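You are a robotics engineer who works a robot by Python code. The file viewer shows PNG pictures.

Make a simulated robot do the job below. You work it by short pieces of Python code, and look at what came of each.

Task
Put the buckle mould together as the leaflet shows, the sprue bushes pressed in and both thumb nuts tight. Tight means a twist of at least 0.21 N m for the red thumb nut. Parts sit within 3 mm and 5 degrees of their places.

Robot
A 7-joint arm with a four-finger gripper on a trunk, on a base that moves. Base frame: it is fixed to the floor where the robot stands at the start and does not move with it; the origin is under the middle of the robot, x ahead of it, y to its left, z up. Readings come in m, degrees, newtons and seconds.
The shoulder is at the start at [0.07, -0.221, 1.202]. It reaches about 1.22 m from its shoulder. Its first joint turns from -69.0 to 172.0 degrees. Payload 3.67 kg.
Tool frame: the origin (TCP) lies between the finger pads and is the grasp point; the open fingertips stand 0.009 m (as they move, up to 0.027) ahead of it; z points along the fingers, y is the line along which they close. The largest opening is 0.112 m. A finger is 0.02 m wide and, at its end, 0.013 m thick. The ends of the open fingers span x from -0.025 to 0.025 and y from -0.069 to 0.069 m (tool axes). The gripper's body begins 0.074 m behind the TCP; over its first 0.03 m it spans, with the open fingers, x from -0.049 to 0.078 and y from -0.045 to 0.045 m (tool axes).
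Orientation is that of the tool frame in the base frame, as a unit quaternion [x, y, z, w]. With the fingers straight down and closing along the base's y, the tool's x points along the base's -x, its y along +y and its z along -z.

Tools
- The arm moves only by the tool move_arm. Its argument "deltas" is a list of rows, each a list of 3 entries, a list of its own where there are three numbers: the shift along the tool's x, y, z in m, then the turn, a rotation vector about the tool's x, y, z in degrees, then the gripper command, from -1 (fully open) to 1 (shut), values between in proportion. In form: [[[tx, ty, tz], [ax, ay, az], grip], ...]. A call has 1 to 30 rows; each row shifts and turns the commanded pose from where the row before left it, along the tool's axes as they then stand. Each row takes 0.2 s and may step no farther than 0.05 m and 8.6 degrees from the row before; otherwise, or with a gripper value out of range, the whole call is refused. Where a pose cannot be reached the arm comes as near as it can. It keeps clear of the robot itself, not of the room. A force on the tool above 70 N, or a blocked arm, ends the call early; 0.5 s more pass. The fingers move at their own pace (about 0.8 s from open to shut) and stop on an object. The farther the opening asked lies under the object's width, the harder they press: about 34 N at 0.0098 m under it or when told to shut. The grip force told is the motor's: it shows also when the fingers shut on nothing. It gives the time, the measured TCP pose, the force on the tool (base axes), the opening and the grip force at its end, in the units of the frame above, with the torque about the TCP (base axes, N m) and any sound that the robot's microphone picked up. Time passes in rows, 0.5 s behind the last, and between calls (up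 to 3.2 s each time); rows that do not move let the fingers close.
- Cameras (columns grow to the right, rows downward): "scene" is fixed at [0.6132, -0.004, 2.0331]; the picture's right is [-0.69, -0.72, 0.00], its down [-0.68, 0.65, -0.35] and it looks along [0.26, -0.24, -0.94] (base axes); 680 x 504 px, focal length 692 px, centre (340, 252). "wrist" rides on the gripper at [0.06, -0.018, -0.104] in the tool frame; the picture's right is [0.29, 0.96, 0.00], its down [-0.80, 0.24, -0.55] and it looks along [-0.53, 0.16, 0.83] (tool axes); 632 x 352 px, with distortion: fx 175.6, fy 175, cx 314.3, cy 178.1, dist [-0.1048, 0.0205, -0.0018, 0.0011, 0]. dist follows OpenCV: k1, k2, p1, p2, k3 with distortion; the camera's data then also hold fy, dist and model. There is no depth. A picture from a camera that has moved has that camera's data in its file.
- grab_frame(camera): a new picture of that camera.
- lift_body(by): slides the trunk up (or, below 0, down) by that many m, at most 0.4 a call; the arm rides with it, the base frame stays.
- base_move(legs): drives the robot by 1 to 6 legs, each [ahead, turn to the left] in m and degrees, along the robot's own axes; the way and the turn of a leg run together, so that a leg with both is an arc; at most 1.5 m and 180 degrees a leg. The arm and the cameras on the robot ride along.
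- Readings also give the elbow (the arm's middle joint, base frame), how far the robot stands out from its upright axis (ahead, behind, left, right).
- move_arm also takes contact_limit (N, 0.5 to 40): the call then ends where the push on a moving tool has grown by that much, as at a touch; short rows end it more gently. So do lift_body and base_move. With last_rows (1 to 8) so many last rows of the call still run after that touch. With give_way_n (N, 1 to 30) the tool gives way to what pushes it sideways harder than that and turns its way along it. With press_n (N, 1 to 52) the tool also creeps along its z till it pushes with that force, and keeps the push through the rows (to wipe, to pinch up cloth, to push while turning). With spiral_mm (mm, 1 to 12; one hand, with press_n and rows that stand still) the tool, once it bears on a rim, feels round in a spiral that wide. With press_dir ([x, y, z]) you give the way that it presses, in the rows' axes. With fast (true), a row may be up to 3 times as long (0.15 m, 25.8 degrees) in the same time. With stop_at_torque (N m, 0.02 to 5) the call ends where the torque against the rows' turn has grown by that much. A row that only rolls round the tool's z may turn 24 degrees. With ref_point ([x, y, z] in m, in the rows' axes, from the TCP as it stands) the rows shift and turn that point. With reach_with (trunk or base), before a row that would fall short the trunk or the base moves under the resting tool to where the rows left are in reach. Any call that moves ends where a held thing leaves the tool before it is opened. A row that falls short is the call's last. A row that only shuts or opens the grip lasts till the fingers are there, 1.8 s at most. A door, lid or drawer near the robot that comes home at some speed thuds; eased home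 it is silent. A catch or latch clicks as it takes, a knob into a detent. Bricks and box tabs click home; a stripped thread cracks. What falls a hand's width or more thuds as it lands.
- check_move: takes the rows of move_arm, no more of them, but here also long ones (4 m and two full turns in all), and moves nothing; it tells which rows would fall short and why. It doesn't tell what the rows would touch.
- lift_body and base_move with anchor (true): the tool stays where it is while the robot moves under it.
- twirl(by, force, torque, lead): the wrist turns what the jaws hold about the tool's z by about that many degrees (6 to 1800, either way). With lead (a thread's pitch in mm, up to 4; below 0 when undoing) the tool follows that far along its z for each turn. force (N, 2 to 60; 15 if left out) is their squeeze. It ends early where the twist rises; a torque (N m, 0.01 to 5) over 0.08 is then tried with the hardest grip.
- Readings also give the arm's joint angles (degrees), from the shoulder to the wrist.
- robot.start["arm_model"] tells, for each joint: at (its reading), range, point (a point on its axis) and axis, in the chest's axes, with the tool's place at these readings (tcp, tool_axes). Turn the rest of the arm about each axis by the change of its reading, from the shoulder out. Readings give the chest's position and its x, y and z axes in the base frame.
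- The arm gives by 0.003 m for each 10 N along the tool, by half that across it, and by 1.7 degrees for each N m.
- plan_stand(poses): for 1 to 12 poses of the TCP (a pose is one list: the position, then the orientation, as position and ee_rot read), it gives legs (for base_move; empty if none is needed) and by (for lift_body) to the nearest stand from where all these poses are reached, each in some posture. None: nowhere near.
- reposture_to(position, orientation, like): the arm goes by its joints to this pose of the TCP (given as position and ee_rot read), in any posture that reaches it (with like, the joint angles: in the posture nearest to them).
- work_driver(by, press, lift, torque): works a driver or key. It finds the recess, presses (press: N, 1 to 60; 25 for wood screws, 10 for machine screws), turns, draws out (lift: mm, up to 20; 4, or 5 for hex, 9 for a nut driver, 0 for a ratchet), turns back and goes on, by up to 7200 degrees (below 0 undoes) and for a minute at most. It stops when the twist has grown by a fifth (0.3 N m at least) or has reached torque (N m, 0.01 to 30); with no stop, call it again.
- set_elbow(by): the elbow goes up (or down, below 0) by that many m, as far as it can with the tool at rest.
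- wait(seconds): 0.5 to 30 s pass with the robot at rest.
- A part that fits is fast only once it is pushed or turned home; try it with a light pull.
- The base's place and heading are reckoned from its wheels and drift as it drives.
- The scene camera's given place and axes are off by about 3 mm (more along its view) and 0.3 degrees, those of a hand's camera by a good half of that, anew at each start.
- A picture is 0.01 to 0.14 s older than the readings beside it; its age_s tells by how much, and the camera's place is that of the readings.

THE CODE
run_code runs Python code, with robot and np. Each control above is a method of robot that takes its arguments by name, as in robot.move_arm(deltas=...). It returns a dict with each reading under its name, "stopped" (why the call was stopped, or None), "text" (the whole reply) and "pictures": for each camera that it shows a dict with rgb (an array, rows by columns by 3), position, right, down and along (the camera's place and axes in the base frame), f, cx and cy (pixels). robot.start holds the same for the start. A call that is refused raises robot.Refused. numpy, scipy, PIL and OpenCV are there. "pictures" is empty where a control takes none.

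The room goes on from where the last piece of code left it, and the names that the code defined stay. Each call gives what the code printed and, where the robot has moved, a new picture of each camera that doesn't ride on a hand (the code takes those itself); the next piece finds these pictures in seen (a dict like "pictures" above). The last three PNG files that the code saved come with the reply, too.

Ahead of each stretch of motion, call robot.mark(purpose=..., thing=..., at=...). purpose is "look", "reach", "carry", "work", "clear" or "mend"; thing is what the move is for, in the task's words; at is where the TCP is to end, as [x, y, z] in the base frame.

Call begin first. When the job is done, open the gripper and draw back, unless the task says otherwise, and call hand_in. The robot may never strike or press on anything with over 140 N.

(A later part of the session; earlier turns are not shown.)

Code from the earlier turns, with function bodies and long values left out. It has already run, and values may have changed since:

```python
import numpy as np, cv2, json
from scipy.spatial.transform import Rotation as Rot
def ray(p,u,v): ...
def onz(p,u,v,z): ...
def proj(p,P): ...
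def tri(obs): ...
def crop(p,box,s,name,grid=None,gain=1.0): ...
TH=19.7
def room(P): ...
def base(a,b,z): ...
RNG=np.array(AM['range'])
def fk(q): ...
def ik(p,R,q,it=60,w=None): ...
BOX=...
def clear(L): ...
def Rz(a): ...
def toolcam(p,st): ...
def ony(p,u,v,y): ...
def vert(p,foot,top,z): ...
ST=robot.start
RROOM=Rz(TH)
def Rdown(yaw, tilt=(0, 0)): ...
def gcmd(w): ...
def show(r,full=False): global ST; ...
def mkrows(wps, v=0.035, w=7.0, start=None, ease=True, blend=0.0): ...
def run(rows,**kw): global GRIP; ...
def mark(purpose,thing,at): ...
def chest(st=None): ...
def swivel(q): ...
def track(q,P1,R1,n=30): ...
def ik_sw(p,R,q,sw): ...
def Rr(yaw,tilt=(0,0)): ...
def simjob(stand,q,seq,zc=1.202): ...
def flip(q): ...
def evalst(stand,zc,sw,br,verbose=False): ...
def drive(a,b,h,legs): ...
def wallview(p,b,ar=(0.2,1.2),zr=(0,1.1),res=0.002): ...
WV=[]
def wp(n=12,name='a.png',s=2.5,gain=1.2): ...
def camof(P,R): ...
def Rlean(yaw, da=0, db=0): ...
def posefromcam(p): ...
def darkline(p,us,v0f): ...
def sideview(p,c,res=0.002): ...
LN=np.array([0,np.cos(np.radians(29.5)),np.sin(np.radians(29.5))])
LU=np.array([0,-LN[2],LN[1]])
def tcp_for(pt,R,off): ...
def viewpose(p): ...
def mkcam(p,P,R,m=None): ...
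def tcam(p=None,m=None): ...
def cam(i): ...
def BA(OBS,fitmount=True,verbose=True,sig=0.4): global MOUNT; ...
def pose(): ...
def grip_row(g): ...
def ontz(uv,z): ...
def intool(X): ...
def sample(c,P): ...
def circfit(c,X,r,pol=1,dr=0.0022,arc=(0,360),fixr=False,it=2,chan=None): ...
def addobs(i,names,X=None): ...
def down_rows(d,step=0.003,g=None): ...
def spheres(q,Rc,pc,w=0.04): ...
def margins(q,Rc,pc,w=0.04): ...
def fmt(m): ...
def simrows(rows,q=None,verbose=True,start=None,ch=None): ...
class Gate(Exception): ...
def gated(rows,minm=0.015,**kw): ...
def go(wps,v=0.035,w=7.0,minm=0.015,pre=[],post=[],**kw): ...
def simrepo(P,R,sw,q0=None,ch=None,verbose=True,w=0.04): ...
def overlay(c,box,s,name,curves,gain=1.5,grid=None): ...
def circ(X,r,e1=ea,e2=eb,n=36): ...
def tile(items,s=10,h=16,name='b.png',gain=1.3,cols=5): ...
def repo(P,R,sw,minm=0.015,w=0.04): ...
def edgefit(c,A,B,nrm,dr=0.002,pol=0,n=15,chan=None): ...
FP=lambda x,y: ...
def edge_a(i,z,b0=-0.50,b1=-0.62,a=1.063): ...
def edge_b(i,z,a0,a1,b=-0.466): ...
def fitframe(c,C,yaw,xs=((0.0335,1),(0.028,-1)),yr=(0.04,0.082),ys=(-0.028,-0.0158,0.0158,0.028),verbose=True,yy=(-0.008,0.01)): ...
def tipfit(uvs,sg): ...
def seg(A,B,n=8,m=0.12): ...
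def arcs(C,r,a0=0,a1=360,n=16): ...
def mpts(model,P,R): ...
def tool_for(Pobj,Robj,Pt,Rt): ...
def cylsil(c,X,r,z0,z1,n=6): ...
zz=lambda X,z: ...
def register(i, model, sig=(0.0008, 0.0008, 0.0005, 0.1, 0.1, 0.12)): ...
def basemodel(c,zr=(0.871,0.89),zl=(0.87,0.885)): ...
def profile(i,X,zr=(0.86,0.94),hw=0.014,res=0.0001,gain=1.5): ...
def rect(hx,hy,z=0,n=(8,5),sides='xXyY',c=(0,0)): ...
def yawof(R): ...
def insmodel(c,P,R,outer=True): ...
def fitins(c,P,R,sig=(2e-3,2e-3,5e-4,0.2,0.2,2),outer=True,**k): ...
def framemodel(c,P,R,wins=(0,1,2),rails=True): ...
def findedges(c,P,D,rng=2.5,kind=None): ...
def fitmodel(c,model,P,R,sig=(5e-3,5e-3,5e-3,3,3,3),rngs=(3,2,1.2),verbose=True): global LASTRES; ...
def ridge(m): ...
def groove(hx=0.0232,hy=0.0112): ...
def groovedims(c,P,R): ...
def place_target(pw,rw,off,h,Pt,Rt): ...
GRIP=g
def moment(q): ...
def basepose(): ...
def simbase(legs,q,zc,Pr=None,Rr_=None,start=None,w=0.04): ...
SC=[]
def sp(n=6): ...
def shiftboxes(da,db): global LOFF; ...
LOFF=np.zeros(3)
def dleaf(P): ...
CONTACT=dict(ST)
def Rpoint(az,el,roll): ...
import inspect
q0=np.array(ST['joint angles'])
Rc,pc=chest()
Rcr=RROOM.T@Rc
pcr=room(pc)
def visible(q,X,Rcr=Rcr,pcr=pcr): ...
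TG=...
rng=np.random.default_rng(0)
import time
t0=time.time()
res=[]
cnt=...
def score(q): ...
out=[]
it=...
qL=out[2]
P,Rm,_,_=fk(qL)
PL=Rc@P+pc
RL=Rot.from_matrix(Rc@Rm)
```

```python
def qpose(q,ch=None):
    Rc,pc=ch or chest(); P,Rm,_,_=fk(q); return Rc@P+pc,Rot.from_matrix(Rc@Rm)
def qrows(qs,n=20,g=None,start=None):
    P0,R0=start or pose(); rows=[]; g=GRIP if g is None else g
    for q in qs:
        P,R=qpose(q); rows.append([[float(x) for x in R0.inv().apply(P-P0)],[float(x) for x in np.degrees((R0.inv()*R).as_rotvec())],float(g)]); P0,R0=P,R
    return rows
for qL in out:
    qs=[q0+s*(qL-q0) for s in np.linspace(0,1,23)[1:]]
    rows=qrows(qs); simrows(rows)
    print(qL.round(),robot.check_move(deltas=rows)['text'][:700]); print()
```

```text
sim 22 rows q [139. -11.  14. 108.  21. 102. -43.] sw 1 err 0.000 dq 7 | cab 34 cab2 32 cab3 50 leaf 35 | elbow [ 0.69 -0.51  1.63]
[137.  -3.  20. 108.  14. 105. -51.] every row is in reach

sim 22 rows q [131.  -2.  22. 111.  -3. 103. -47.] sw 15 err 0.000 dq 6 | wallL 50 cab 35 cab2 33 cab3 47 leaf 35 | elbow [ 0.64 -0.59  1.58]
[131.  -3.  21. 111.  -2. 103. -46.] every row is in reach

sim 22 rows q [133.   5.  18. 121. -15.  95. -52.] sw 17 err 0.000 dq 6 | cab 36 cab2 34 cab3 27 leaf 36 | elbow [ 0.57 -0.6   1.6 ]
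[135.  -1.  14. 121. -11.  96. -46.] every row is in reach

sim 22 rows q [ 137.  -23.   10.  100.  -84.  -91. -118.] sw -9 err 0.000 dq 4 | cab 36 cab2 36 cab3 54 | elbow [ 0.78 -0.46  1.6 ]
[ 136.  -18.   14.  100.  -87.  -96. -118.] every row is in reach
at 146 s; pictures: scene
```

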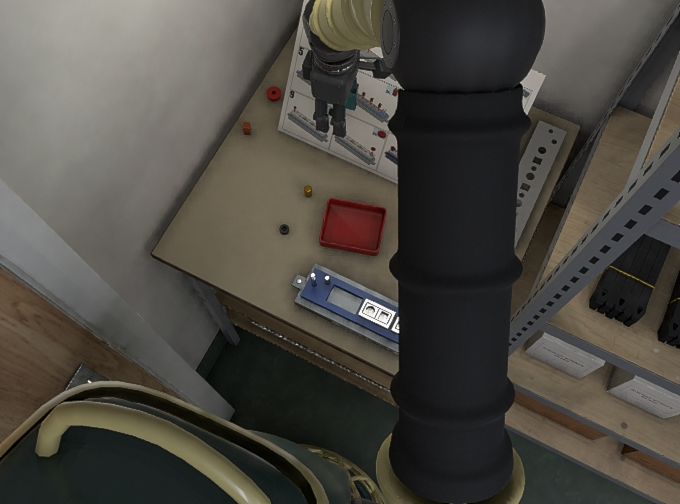

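```python
qL=out[2]
ss=np.cumsum(np.r_[.5,np.ones(12),.5]); ss=ss/ss[-1]*0.68
qs=[q0+s*(qL-q0) for s in ss]; rows=qrows(qs)
print(max(np.linalg.norm(r[1]) for r in rows),max(np.linalg.norm(r[0]) for r in rows))
mark('look','the thing above the leaflet, on the way to the third insert',qpose(qs[-1])[0])
r=gated(rows)
c=wp(10,'a.png',s=2.2,gain=1.3)
```

```text
5.978241584179157 0.017103674978076782
sim 14 rows q [135.   0.  16. 114. -11.  53. -51.] sw 11 err 0.000 dq 7 | cab 34 cab2 33 cab3 40 leaf 36 | elbow [ 0.61 -0.57  1.61]
t 150.3 stop: None | room [ 0.949  -0.8557  1.1351] yaw -147.7 z [ 0.699 -0.678 -0.229] F [-0.6  0.8  0.2] T [-0.02 -0.   -0.05] w 0.0438 ff 0.1
   q [134.9, 1.0, 16.3, 114.1, -11.6, 52.8, -51.3] elbow [ 0.602 -0.575  1.61 ] chest z 1.2658
   > joints allow a turn about the tool's z of: [360.0, -40.0]
   > stops so far: 6, the hardest at 111 N
view 37
at 150 s; pictures: scene, a.png
```

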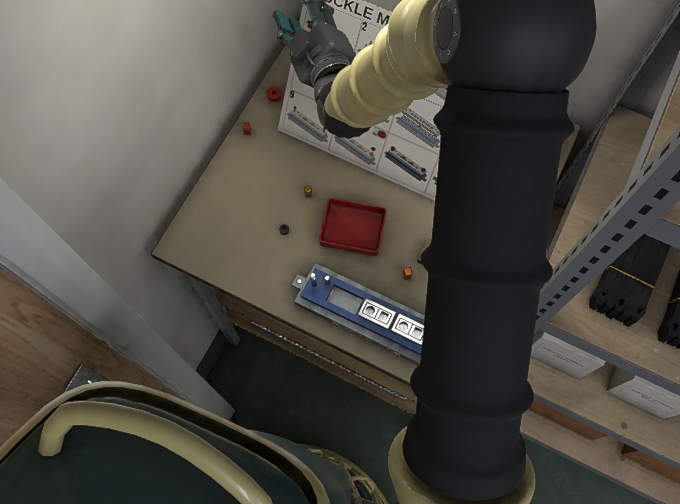

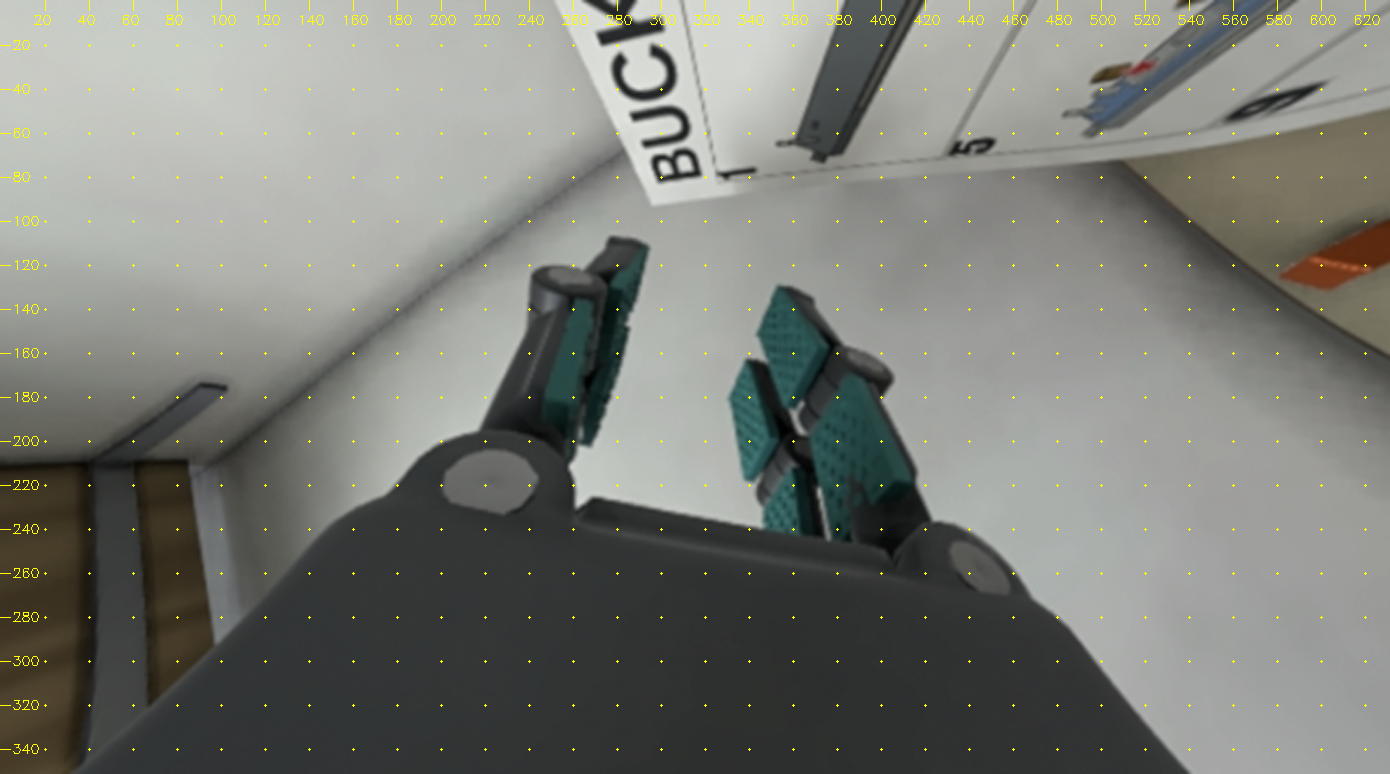

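```python
c=cam(37); o=room(c['position']); print('cam',o)
def onb(c,u,v,b):
    d=room(ray(c,u,v)); o=room(c['position']); return o+d*(b-o[1])/d[1]
def ona(c,u,v,a):
    d=room(ray(c,u,v)); o=room(c['position']); return o+d*(a-o[0])/d[0]
for n,uv in dict(shelfwall0=(2,209.5),shelfwall1=(40,209.5),shelfend=(85,208.5),brk_bot=(91,174),brk_bot2=(103,175.5),brk_top=(42,209),brk_top2=(61,209.5),corner=(100,207),corner2=(270,76)).items():
    print(n,onb(c,*uv,-1.09).round(3),room(ray(c,*uv)).round(3))
zs=onb(c,40,209.5,-1.09)[2]
for uv in [(43,212),(43,260),(40,300),(36,345),(61,212),(66,260),(67,315),(86,212),(92,250),(98,290),(3,345),(3,280)]:
    print(uv,room(onz(c,*uv,zs)).round(3))
print('leaflet corner',room(ray(c,296,92)), ona(c,296,92,0.99).round(3))
crop(c,(0,150,160,352),5,'b.png',10,1.8)
```

```text
cam [ 0.8375 -0.8182  1.1299]
shelfwall0 [ 0.99  -1.09   1.604] [ 0.268 -0.479  0.836]
shelfwall1 [ 1.015 -1.09   1.608] [ 0.307 -0.47   0.827]
shelfend [ 1.061 -1.09   1.606] [ 0.378 -0.459  0.804]
brk_bot [ 1.015 -1.09   1.484] [ 0.37  -0.566  0.737]
brk_bot2 [ 1.031 -1.09   1.483] [ 0.398 -0.56   0.727]
brk_top [ 1.016 -1.09   1.606] [ 0.31  -0.471  0.826]
brk_top2 [ 1.034 -1.09   1.609] [ 0.336 -0.464  0.819]
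corner [ 1.08  -1.09   1.599] [ 0.409 -0.458  0.789]
corner2 [ 1.08  -1.09   1.124] [ 0.666 -0.746 -0.016]
(43, 212) [ 1.017 -1.085  1.608]
(43, 260) [ 1.017 -0.994  1.608]
(40, 300) [ 1.017 -0.933  1.608]
(36, 345) [ 1.018 -0.874  1.608]
(61, 212) [ 1.034 -1.084  1.608]
(66, 260) [ 1.036 -0.986  1.608]
(67, 315) [ 1.036 -0.896  1.608]
(86, 212) [ 1.063 -1.083  1.608]
(92, 250) [ 1.064 -0.997  1.608]
(98, 290) [ 1.066 -0.917  1.608]
(3, 345) [ 1.002 -0.893  1.608]
(3, 280) [ 0.996 -0.977  1.608]
leaflet corner [ 0.7551 -0.65   -0.0859] [ 0.99  -0.949  1.113]
at 150 s; pictures: b.png
```

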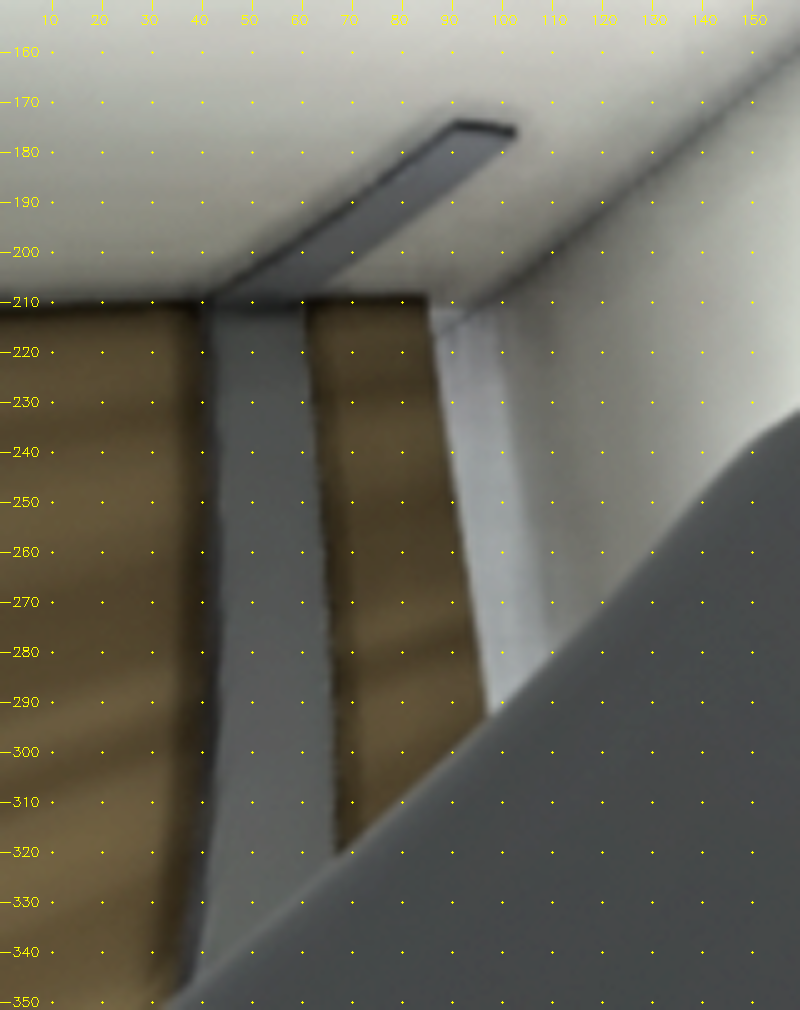

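```python
for k in('cab','cab2','cab3'): BOX.pop(k,None)
BOX['shelf']=(0.45,1.08,-1.2,-0.685,1.600,2.4)
s=sp(10); print(proj(s,[base(0.458,-0.69,1.61),base(0.458,-0.69,1.63),base(1.06,-0.69,1.63)]))
def armoverlay(s,box,sc,name,rad):
    st=s['st']; q=np.array(st['joint angles']); Rc,pc=chest(st); P,Rm,pts,axs=fk(q); cur=[]
    for X,r in rad(P,Rm,pts):
        X=Rc@X+pc; d=X-np.array(s['position']); d/=np.linalg.norm(d); e1=np.cross(d,[1,0,0]); e1/=np.linalg.norm(e1); e2=np.cross(d,e1)
        cur.append((s,circ(X,r,e1,e2,48),(255,0,0))); cur.append((s,X[None],(0,255,0)))
    overlay(s,box,sc,name,cur,gain=2.0)
rad=lambda P,Rm,pts:[(pts[5],0.04),(pts[5]+(pts[3]-pts[5])*0.2,0.04),(pts[5]+(pts[3]-pts[5])*0.45,0.045),(pts[5]+(pts[3]-pts[5])*0.7,0.05),(pts[3],0.068),(P-0.15*Rm[:,2],0.04),(P-0.09*Rm[:,2],0.045)]
armoverlay(s,(260,0,480,150),6,'a.png',rad); armoverlay(SC[-2],(280,0,440,150),6,'b.png',rad)
for k,v in CONTACT.items() if isinstance(CONTACT,dict) else []:
    if k in('joint angles','chest position','elbow'): print(k,v)
print(type(CONTACT))
```

```text
[[ 759.1891  -12.2061]
 [ 774.5592  -31.5064]
 [  90.5725 -275.0242]]
joint angles [136.6, -3.6, 14.2, 100.6, -12.3, -37.3, -53.0]
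elbow [0.7829, -0.3053, 1.7383]
chest position [0.6132, 0.1533, 1.3841]
<class 'dict'>
at 150 s; pictures: a.png, b.png
```

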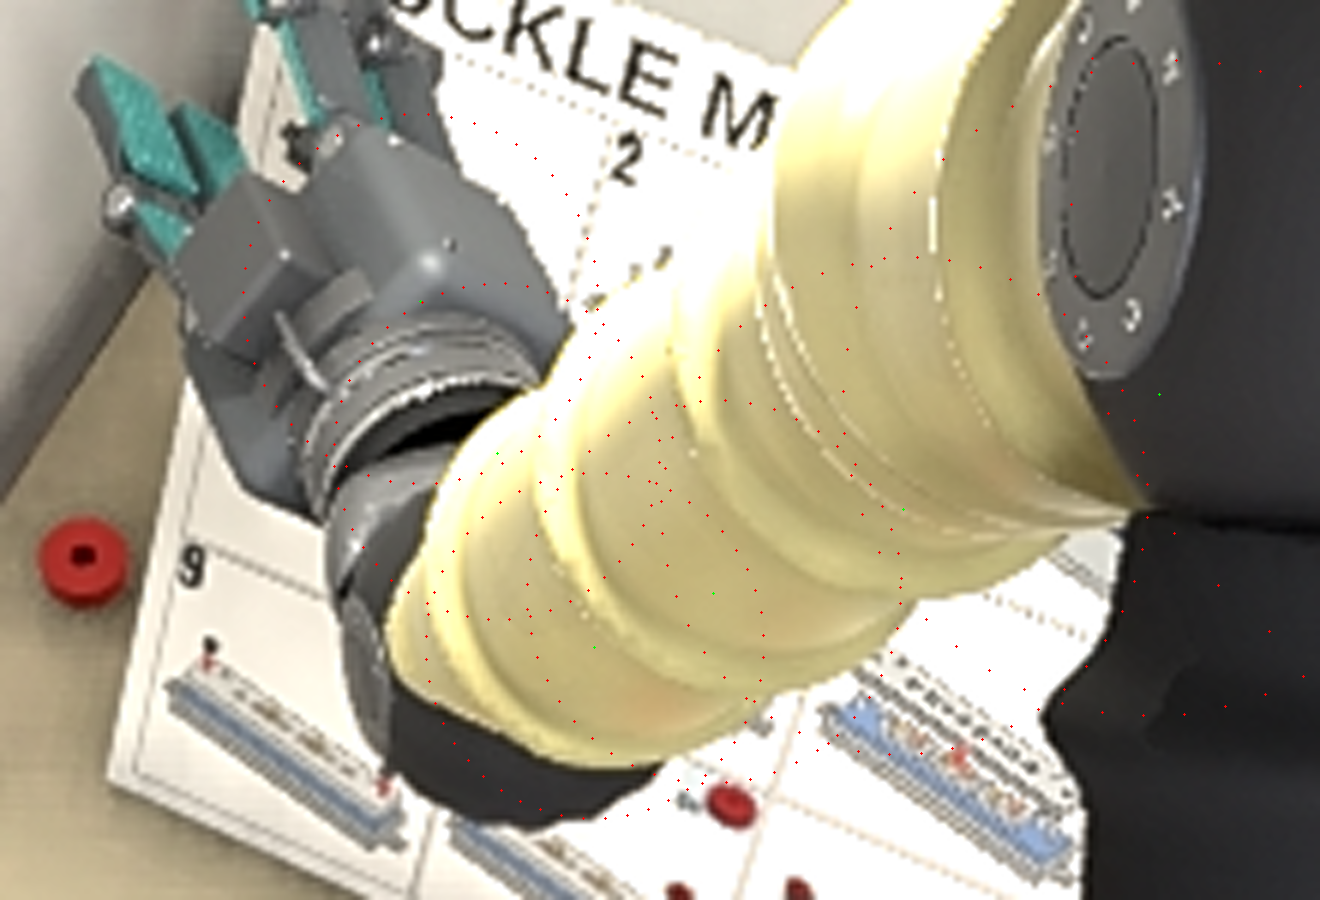

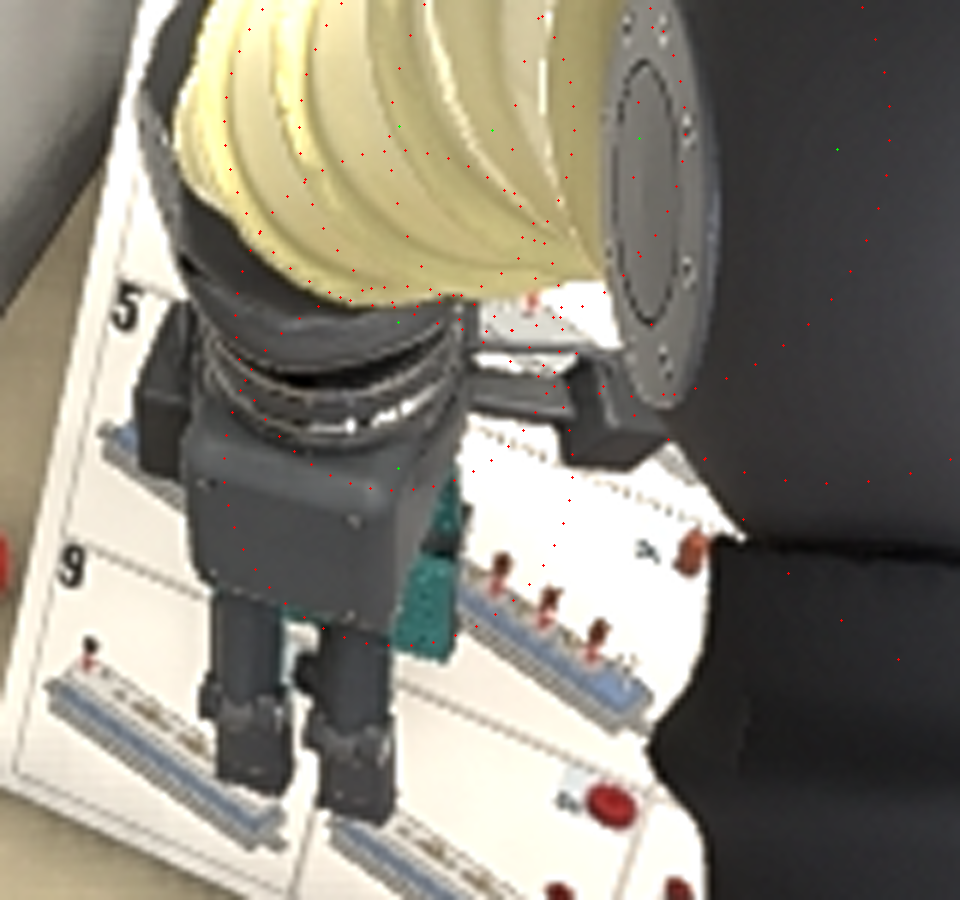

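```python
c6,c7=cam(36),cam(37)
crop(c6,(0,230,100,320),10,'a.png',10,1.1); crop(c7,(240,0,340,110),9,'b.png',10,1.1)
```

```text
at 150 s; pictures: a.png, b.png
```

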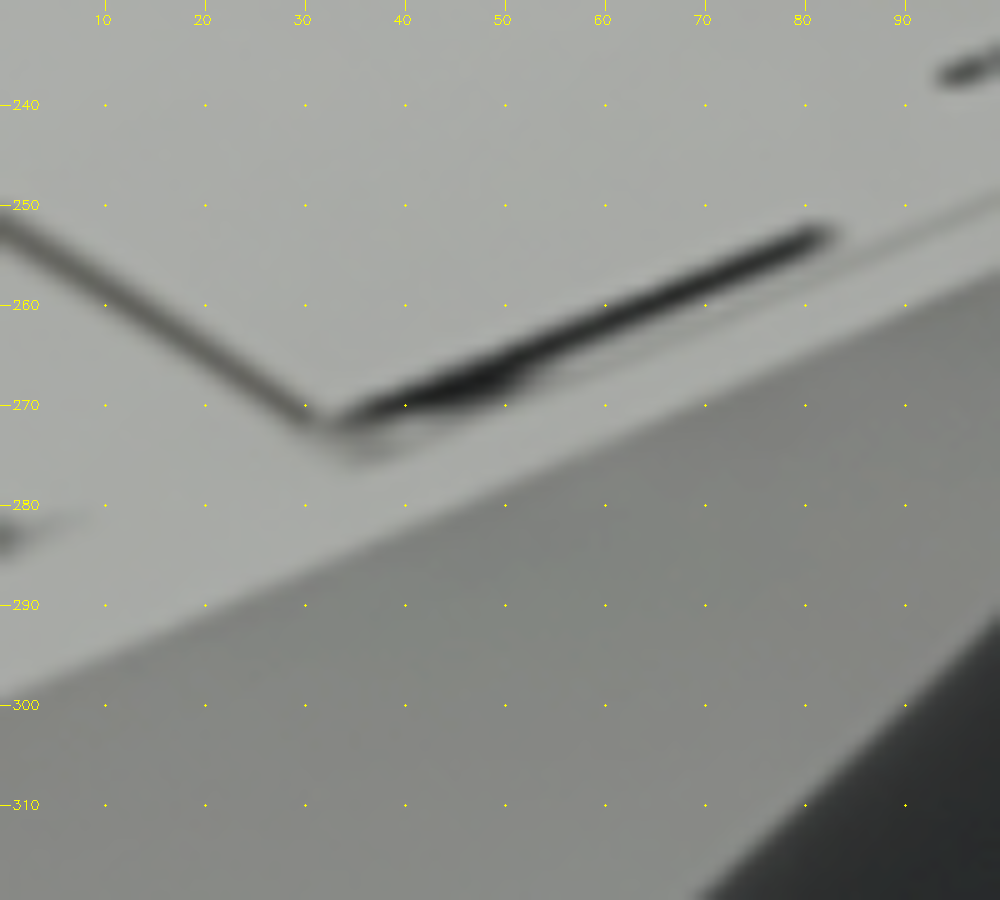

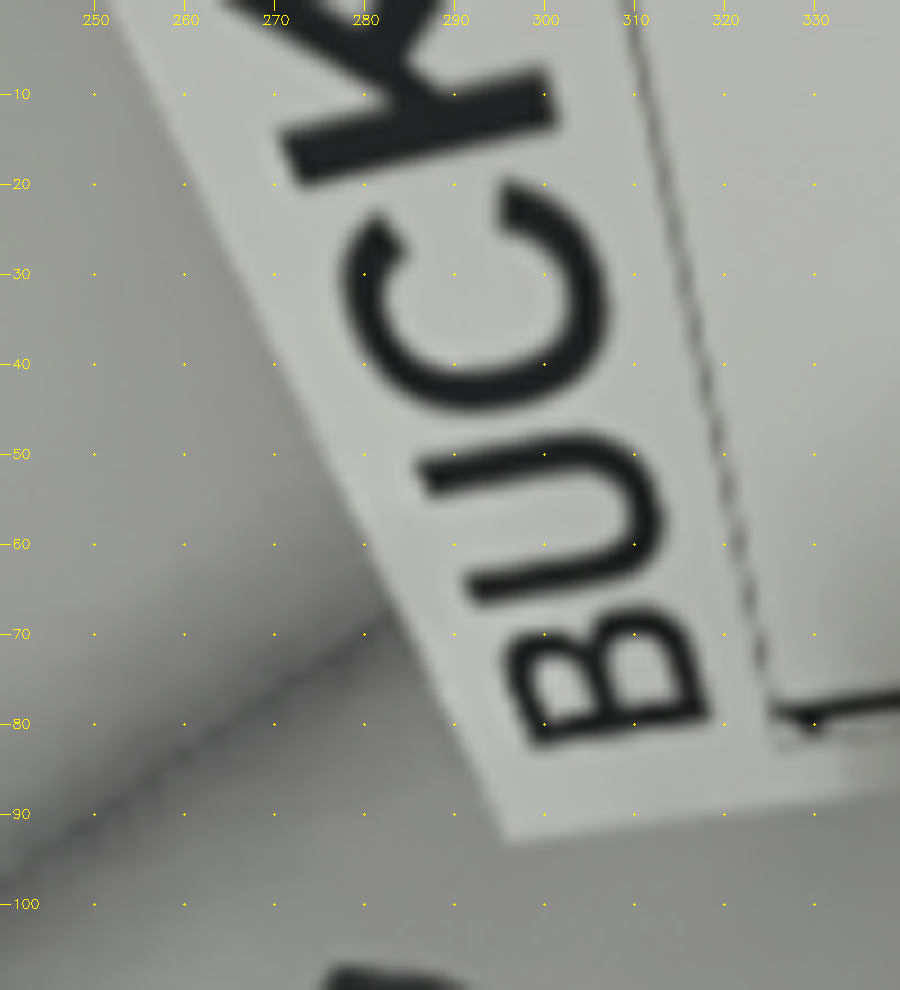

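```python
for i in range(27,38):
    c=cam(i); print(i,room(c['position']).round(3),'yaw %.0f'%yawof(viewpose(WV[i])[1]),WV[i]['st']['time_s'],np.round(WV[i]['st']['robot x, y, heading'],3))
best=[i for i in range(27,38) if room(cam(i)['position'])[1]<-0.86]
print(best)
for i,n in zip(best[-2:],['a.png','b.png']): crop(cam(i),(0,0,632,352),2.2,n,20,1.3)
```

```text
27 [ 0.847 -0.497  1.037] yaw 84 95.7 [ 0.542  0.394 -9.8  ]
28 [ 0.846 -0.498  0.993] yaw 84 98.5 [ 0.542  0.394 -9.8  ]
29 [ 0.53  -0.55   1.035] yaw 179 102.9 [ 0.542  0.394 -9.8  ]
30 [ 0.531 -0.551  1.025] yaw 179 104.7 [ 0.542  0.394 -9.8  ]
31 [ 0.529 -0.55   1.025] yaw 179 106.1 [ 0.542  0.394 -9.8  ]
32 [ 0.528 -0.55   1.072] yaw 179 110.6 [ 0.542  0.394 -9.8  ]
33 [ 0.659 -0.748  1.251] yaw 179 127.7 [  0.582   0.26  -73.1  ]
34 [ 0.656 -0.836  1.25 ] yaw 179 137.5 [  0.613   0.153 -70.3  ]
35 [ 0.826 -0.812  1.25 ] yaw -167 143.3 [  0.614   0.155 -48.3  ]
36 [ 0.797 -0.806  1.136] yaw -172 146.3 [  0.614   0.155 -48.3  ]
37 [ 0.838 -0.818  1.13 ] yaw -148 150.3 [  0.614   0.155 -48.3  ]
[]
at 150 s; pictures: none, as the robot has not moved
```

```python
for i,n in zip([33,34,35],['a.png','b.png','c.png']): crop(cam(i),(0,0,632,352),2.2,n,20,1.3)
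```

```text
at 150 s; pictures: a.png, b.png, c.png
```

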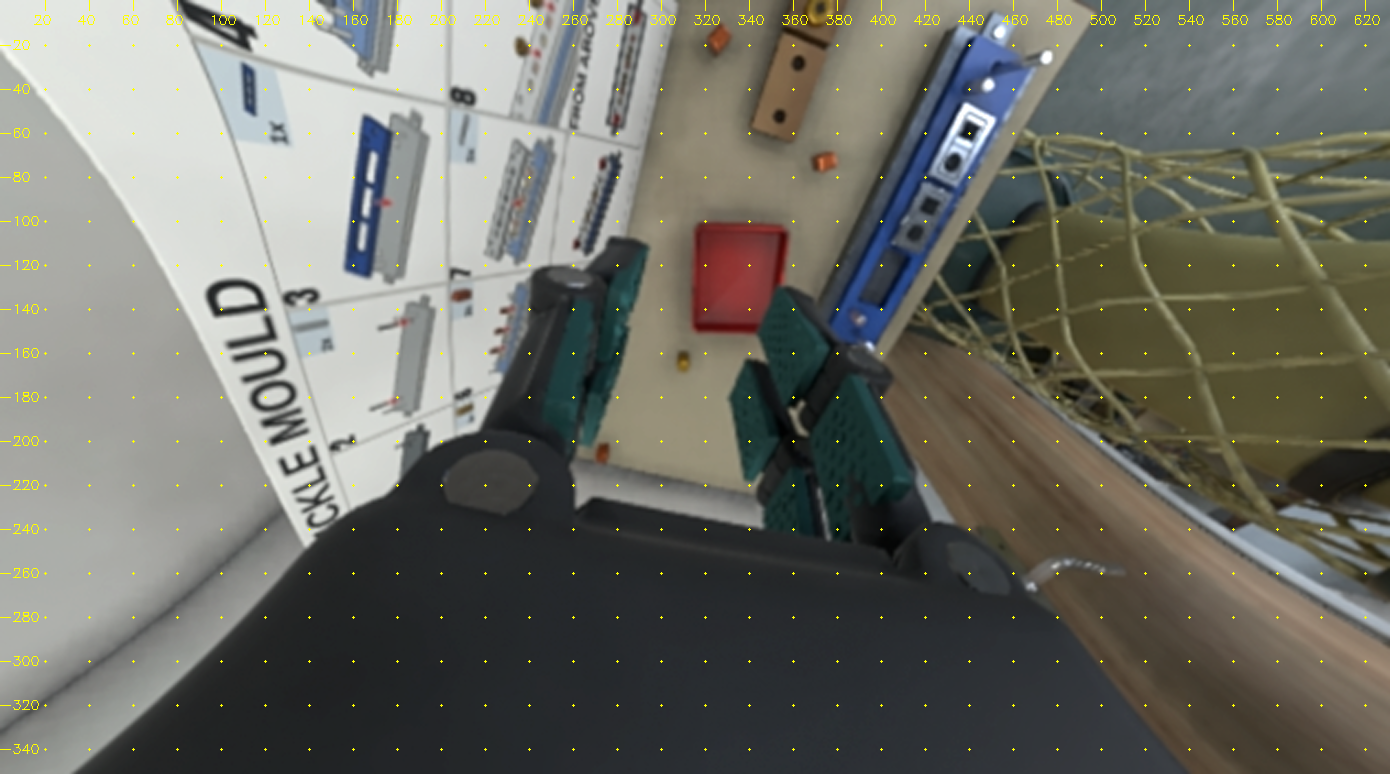

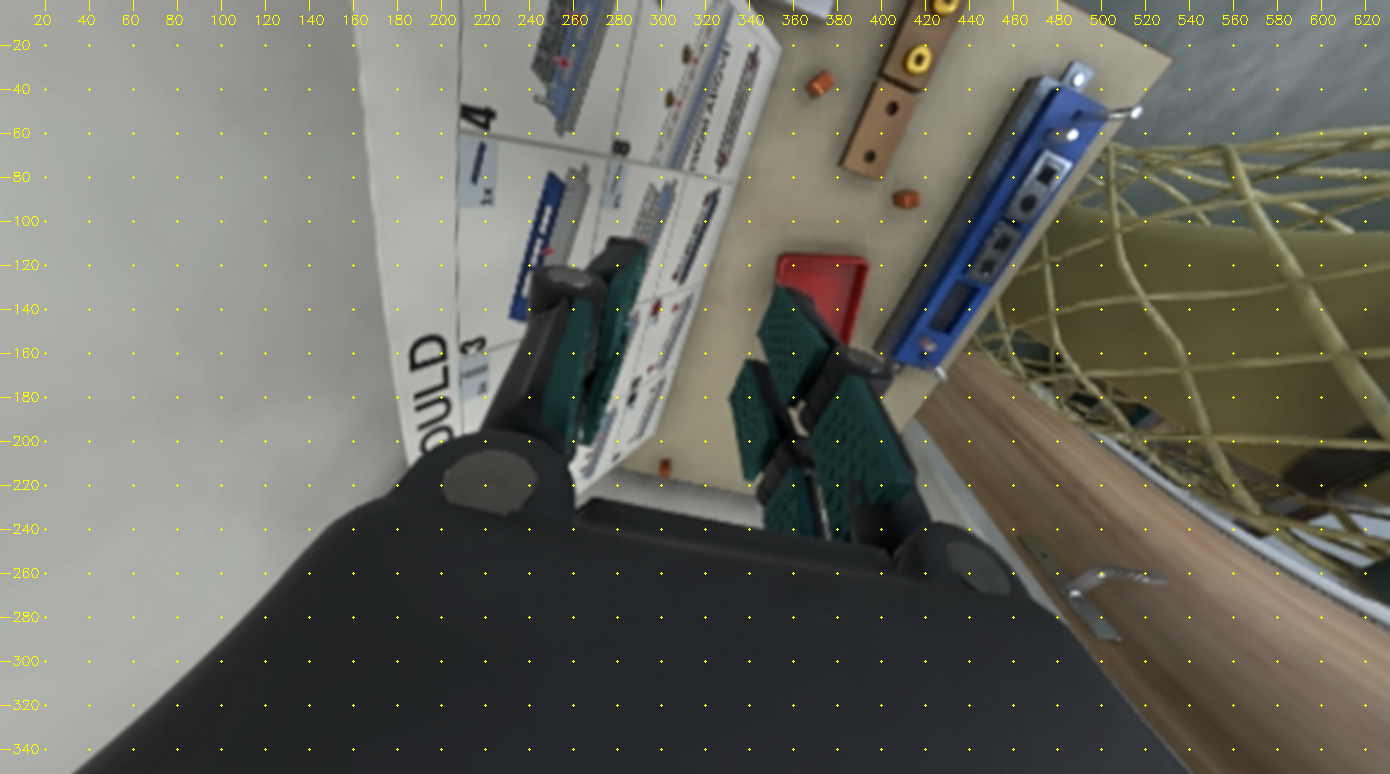

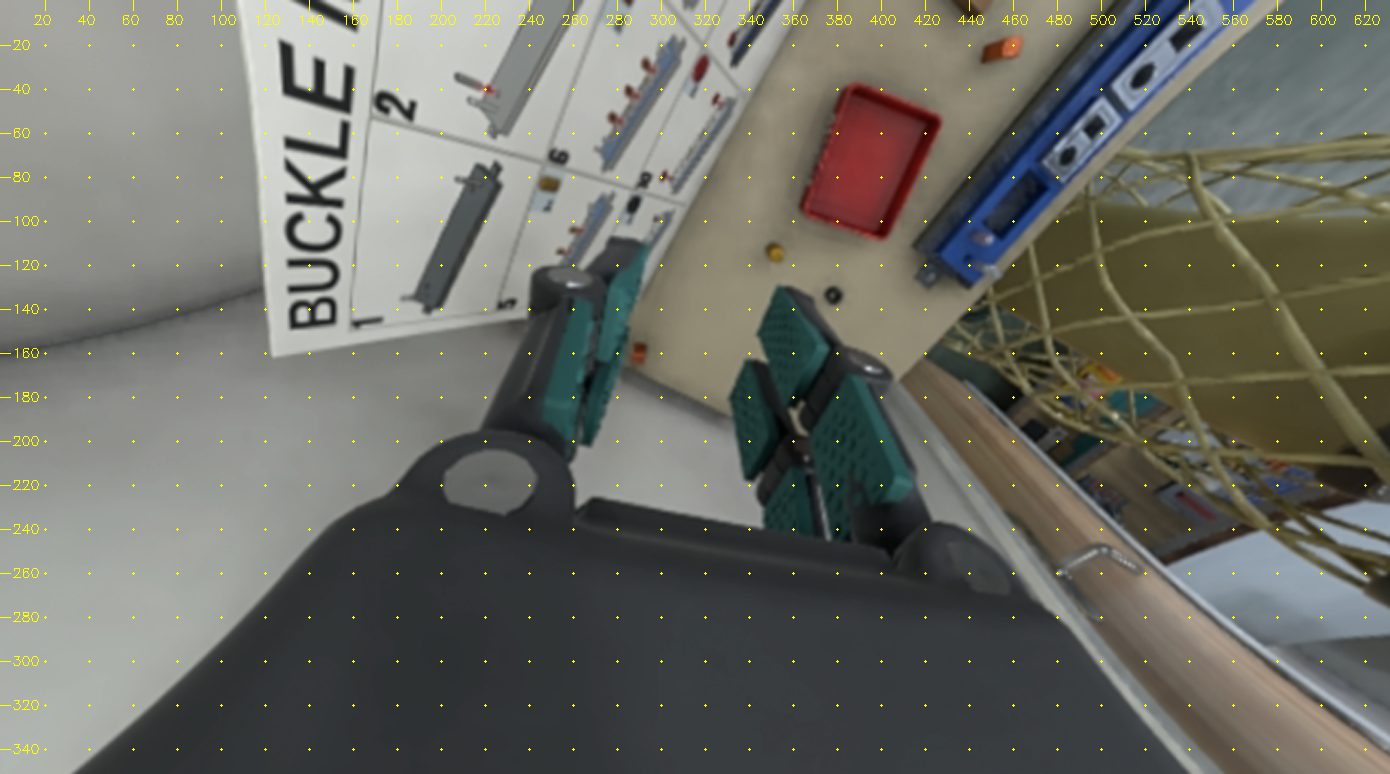

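```python
best=[i for i in range(0,27) if room(cam(i)['position'])[1]<-0.84]
for i in best: print(i,room(cam(i)['position']).round(3),'yaw %.0f'%yawof(viewpose(WV[i])[1]),WV[i]['st']['time_s'])
X,e=tri([(cam(35),123.3,161.3),(cam(37),295.6,93.0)]); print(room(X),e)
for i,n in zip(best[-2:],['a.png','b.png']): crop(cam(i),(0,0,632,352),2.2,n,20,1.3)
```

```text
1 [ 0.539 -0.849  1.284] yaw -169 24.0
2 [ 0.536 -0.984  1.305] yaw -154 25.5
[ 0.9799 -0.9406  1.1146] [array([0.3, 0.3]), array([-0.2, -0.4])]
at 150 s; pictures: a.png, b.png
```

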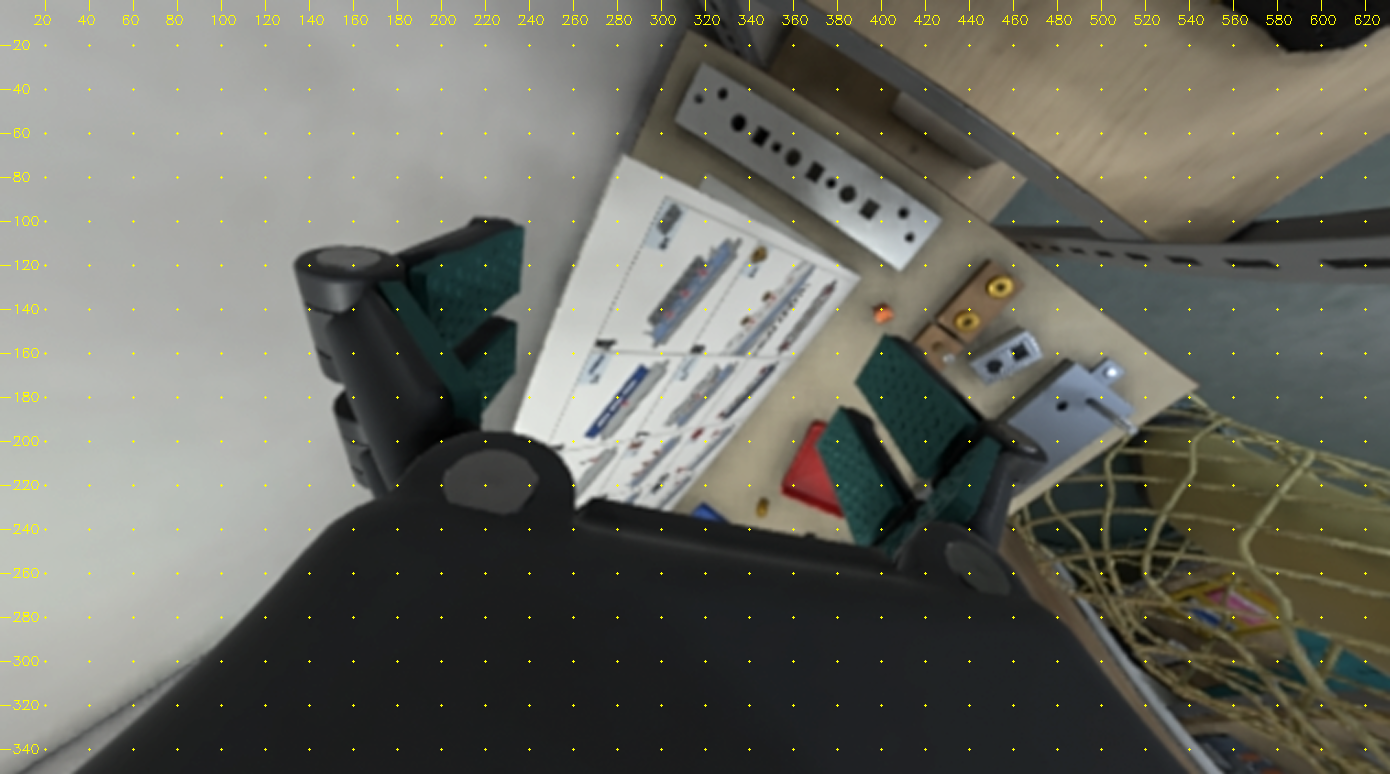

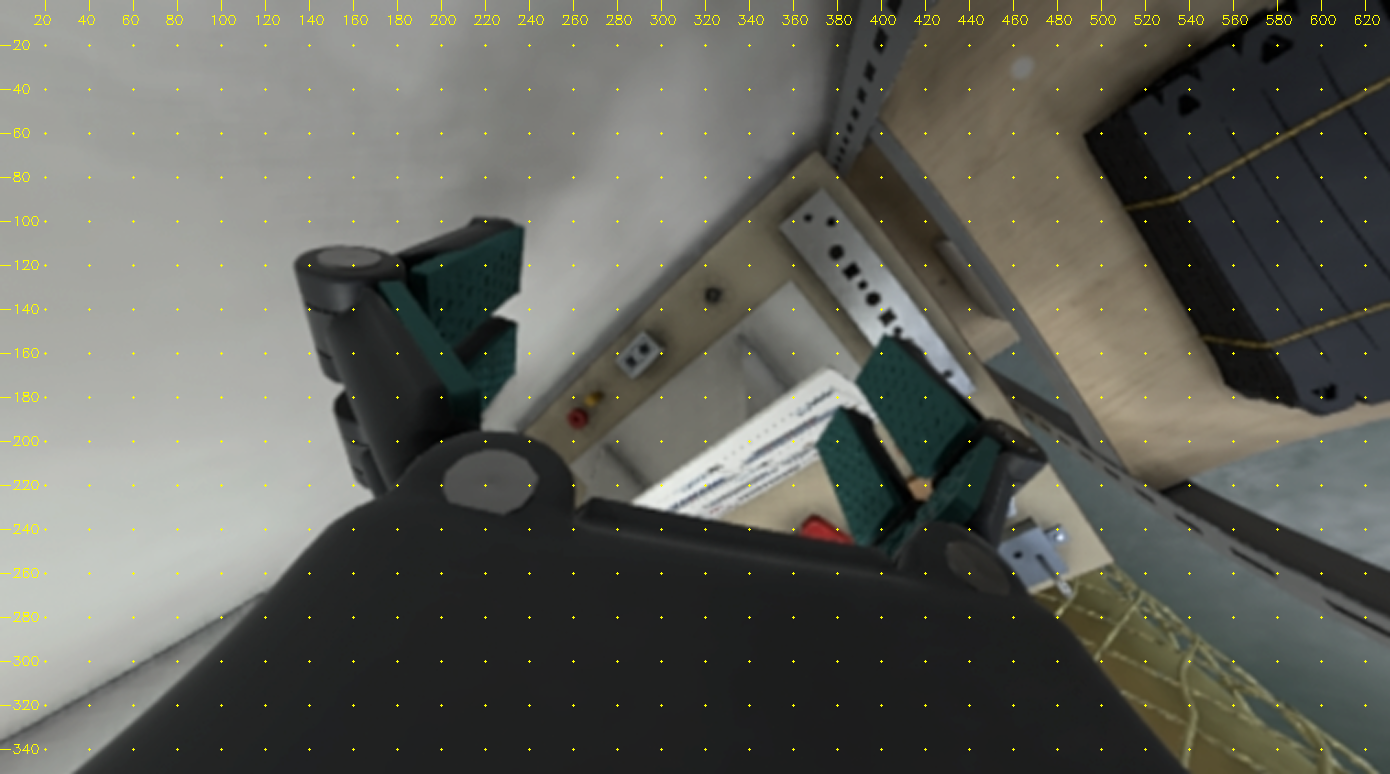

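```python
def spheres(q,Rc,pc,w=0.04):
    P,Rm,pts,axs=fk(q); ch=[pts[1],pts[2],pts[3],pts[4],pts[5],P-0.13*Rm[:,2]]; rr=[0.06,0.06,0.068,0.056,0.042,0.04]; ns=[8,14,14,30,8]
    L=np.concatenate([np.linspace(ch[i],ch[i+1],ns[i]) for i in range(5)]); r=np.concatenate([np.linspace(rr[i],rr[i+1],ns[i]) for i in range(5)])
    G=[(x,y,z,0.01) for x in(-0.039,0.068) for y in(-0.035,0.035) for z in(-0.084,-0.11)]+[(0.075,-0.022,-0.125,0.027)]+[(x,s*(w/2+0.014),-0.02,0.011) for x in(-0.017,0.017) for s in(-1,1)]+[(x,s*(w/2+0.006),0.02,0.008) for x in(-0.017,0.017) for s in(-1,1)]
    G=np.array(G); L=np.r_[L,P+G[:,:3]@Rm.T]; r=np.r_[r,G[:,3]]
    return L@Rc.T+pc,r
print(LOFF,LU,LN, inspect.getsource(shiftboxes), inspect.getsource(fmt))
def chs(a,b,h,z): return Rz(h+TH),base(a,b,z)
def cfg(P,R,ch,q,sw=None):
    Rc,pc=ch; q=track(q,Rc.T@(P-pc),Rc.T@R.as_matrix(),10)
    q,e=ik(Rc.T@(P-pc),Rc.T@R.as_matrix(),q) if sw is None else ik_sw(Rc.T@(P-pc),Rc.T@R.as_matrix(),q,sw)
    return q,e,margins(q,RROOM.T@Rc,room(pc))
qv=np.array([125,-3,14,60,-12,-50,-52.])
for fw in (0,0.04,0.08):
  a,b,h=basepose(); a+=fw*np.cos(np.radians(h)); b+=fw*np.sin(np.radians(h))
  for lean in(0,2,4):
    q,e,m=cfg(base(0.746,-1.038,0.878),Rlean(180,0,-lean),chs(a,b,h,1.39),qv,0); print(fw,lean,q.round(),round(e,4),fmt(m))
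```

```text
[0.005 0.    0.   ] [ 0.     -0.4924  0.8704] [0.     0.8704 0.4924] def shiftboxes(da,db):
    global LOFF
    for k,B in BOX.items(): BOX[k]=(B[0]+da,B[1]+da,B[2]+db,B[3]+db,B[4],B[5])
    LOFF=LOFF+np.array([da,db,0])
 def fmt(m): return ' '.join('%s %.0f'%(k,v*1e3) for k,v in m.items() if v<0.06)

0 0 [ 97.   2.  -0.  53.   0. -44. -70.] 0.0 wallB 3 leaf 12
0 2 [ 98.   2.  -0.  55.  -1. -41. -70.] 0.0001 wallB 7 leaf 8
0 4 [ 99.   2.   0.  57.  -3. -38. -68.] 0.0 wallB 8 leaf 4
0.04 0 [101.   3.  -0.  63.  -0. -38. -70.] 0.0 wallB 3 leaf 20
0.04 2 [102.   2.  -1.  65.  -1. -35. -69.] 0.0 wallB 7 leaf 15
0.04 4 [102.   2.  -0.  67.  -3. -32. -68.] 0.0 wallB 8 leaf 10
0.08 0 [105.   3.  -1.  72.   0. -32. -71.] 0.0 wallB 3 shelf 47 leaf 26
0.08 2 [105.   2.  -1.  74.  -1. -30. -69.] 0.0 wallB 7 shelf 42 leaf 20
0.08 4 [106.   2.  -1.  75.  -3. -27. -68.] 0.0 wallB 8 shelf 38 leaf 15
at 150 s; pictures: none, as the robot has not moved
```

```python
shiftboxes(-0.007,0)
Rc,pc=chest(); q0=np.array(ST['joint angles'])
def chz(z): Rc,pc=chest(); return Rc,np.array([pc[0],pc[1],z])
def simlift(z,q=None,start=None,z0=None):
    q=np.array(ST['joint angles']) if q is None else q; P,R=start or pose(); Rc,pc=chest(); M={}; em=0
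    for zz_ in np.linspace(pc[2] if z0 is None else z0,z,12):
        p=np.array([pc[0],pc[1],zz_]); q,e=ik(Rc.T@(P-p),Rc.T@R.as_matrix(),q); em=max(em,e)
        for k,v in margins(q,RROOM.T@Rc,room(p)).items(): M[k]=min(M.get(k,9),v)
    print('lift -> %.3f q'%z,q.round(),'sw %.0f err %.3f'%(swivel(q),em),fmt(M)); return q,min(M.values()),em
for zt in(1.18,1.15):
    q1,_,_=simlift(zt)
    wps=[(base(0.88,-0.90,1.19),Rlean(190,25,-42),None),(base(0.77,-0.955,1.18),Rlean(182,5,-18),None),(base(0.735,-1.005,1.165),Rlean(180,0,-6),None)]
    rows=mkrows(wps,0.03,6.5); q2,_,_=simrows(rows,q1,ch=chz(zt))
    st=(wps[-1][0],wps[-1][1])
    rows2=mkrows([(base(0.74,-1.018,1.12),Rlean(180,0,-1),None),(base(0.746,-1.022,0.935),Rlean(180,0,-1),None)],0.03,6.5,start=st); simrows(rows2,q2,start=st,ch=chz(zt))
```

```text
lift -> 1.180 q [143.   2.  17. 115. -11.  45. -50.] sw 12 err 0.000 shelf 31 leaf 47
sim 14 rows q [139.   6.   5.  73. -11. -61. -63.] sw 8 err 0.000 dq 9 | wallB 40 shelf 4 leaf 24 | elbow [ 0.54 -0.57  1.55]
sim 9 rows q [122.   6.   6.  71. -11. -51. -63.] sw 8 err 0.000 dq 4 | rack 59 wallB 21 shelf 24 leaf 24 | elbow [ 0.57 -0.66  1.42]
lift -> 1.150 q [146.   3.  18. 115. -10.  42. -50.] sw 12 err 0.000 shelf 31 leaf 47
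sim 14 rows q [140.   6.   5.  72. -12. -64. -63.] sw 8 err 0.000 dq 9 | rack 58 wallB 40 shelf 20 leaf 24 | elbow [ 0.54 -0.56  1.52]
sim 9 rows q [124.   6.   6.  71. -11. -53. -63.] sw 9 err 0.000 dq 3 | rack 57 wallB 21 shelf 43 leaf 24 | elbow [ 0.57 -0.65  1.41]
at 150 s; pictures: none, as the robot has not moved
```

```python
def simdetail(rows,q=None,start=None,ch=None):
    q=np.array(ST['joint angles']) if q is None else q; Rc,pc=ch or chest(); P,R=start or pose(); Rcr=RROOM.T@Rc; pcr=room(pc)
    for d,w,g in rows:
        P=P+R.apply(d); R=R*Rot.from_rotvec(np.radians(w)); q,e=ik(Rc.T@(P-pc),Rc.T@R.as_matrix(),q); pts=fk(q)[2]
        print(room(P).round(3),q.round(),'sw %.0f'%swivel(q),'wr',(Rcr@pts[5]+pcr).round(2),'el',(Rcr@pts[3]+pcr).round(2),fmt(margins(q,Rcr,pcr,(1-g)*0.056)))
    return q
zt=1.14; q1,_,_=simlift(zt)
wps=[(base(0.88,-0.905,1.175),Rlean(192,25,-42),None),(base(0.78,-0.965,1.175),Rlean(183,5,-20),None),(base(0.74,-1.008,1.16),Rlean(180,0,-7),None)]
rows=mkrows(wps,0.03,6.5); q2=simdetail(rows,q1,ch=chz(zt))
```

```text
lift -> 1.140 q [147.   3.  18. 115. -10.  41. -50.] sw 12 err 0.000 shelf 31 leaf 47
[ 0.943 -0.86   1.139] [148.   2.  17. 114. -10.  37. -50.] sw 11 wr [ 0.79 -0.71  1.2 ] el [ 0.56 -0.5   1.56] leaf 44
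[ 0.931 -0.868  1.145] [150.   1.  15. 113. -10.  30. -51.] sw 8 wr [ 0.79 -0.72  1.23] el [ 0.56 -0.48  1.57] leaf 41
[ 0.919 -0.877  1.152] [152.  -0.  13. 111. -11.  22. -52.] sw 6 wr [ 0.79 -0.73  1.25] el [ 0.56 -0.46  1.58] leaf 40
[ 0.907 -0.885  1.159] [154.  -2.  12. 109. -12.  15. -53.] sw 4 wr [ 0.79 -0.74  1.27] el [ 0.57 -0.45  1.59] leaf 42
[ 0.896 -0.894  1.166] [155.  -3.  10. 107. -12.   8. -54.] sw 2 wr [ 0.79 -0.75  1.29] el [ 0.58 -0.44  1.59] leaf 42
[ 0.884 -0.902  1.173] [155.  -4.   9. 105. -14.   0. -56.] sw 0 wr [ 0.79 -0.76  1.31] el [ 0.59 -0.43  1.6 ] leaf 39
[ 0.867 -0.913  1.175] [155.  -3.   8. 102. -14.  -8. -56.] sw 1 wr [ 0.79 -0.78  1.33] el [ 0.58 -0.43  1.59] leaf 33
[ 0.846 -0.925  1.175] [154.  -1.   8.  99. -15. -17. -57.] sw 3 wr [ 0.78 -0.8   1.35] el [ 0.56 -0.45  1.59] leaf 27
[ 0.825 -0.938  1.175] [153.   0.   8.  95. -14. -25. -58.] sw 4 wr [ 0.78 -0.83  1.36] el [ 0.56 -0.46  1.58] shelf 54 leaf 22
[ 0.805 -0.95   1.175] [151.   1.   7.  91. -14. -34. -59.] sw 5 wr [ 0.77 -0.85  1.37] el [ 0.55 -0.48  1.58] shelf 42 leaf 20
[ 0.784 -0.963  1.175] [149.   2.   6.  86. -14. -42. -59.] sw 6 wr [ 0.76 -0.88  1.38] el [ 0.55 -0.49  1.57] shelf 33 leaf 21
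[ 0.766 -0.98   1.17 ] [146.   4.   6.  81. -13. -51. -61.] sw 7 wr [ 0.75 -0.92  1.38] el [ 0.54 -0.52  1.55] shelf 30 leaf 22
[ 0.748 -0.999  1.163] [142.   5.   6.  74. -12. -59. -62.] sw 8 wr [ 0.74 -0.96  1.38] el [ 0.54 -0.55  1.53] wallB 47 shelf 37 leaf 29
[ 0.74  -1.008  1.16 ] [140.   6.   6.  71. -12. -63. -63.] sw 8 wr [ 0.74 -0.98  1.38] el [ 0.54 -0.56  1.51] wallB 38 shelf 43 leaf 34
at 150 s; pictures: none, as the robot has not moved
```

```python
PG=base(0.74,-1.008,1.16)
mark('reach','third insert',base(0.744,-1.038,0.878))
r=show(robot.lift_body(by=round(1.14-ST['chest position'][2],3),anchor=True))
assert not r['stopped']
wps=[(base(0.88,-0.905,1.178),Rlean(192,25,-42),None),(base(0.78,-0.965,1.18),Rlean(183,5,-20),None),(PG,Rlean(180,0,-7),None)]
r=go(wps,0.03,6.5)
c=wp(10,'a.png',s=2.2,gain=1.5)
```

```text
t 152.8 stop: None | room [ 0.9484 -0.8539  1.136 ] yaw -147.7 z [ 0.699 -0.678 -0.229] F [-0.8 -0.  -0.3] T [ 0.01 -0.03  0.  ] w 0.0438 ff 0.2
   q [146.9, 2.7, 17.7, 114.7, -10.5, 41.4, -49.4] elbow [ 0.557 -0.506  1.558] chest z 1.1397
   > stops so far: 6, the hardest at 111 N
sim 14 rows q [140.   6.   6.  71. -12. -63. -62.] sw 9 err 0.000 dq 9 | rack 59 wallB 38 shelf 29 leaf 24 | elbow [ 0.54 -0.56  1.51]
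t 156.6 stop: None | room [ 0.7391 -1.0062  1.1618] yaw 179.9 z [ 0.    -0.128 -0.992] F [ 0.   0.  -0.5] T [0.03 0.01 0.05] w 0.0438 ff 0.0
   q [140.4, 5.6, 5.5, 71.5, -11.9, -62.9, -62.5] elbow [ 0.542 -0.563  1.512] chest z 1.1393
   > joints allow a turn about the tool's z of: [160.0, -130.0]
   > stops so far: 6, the hardest at 111 N
view 38
at 157 s; pictures: scene, a.png
```

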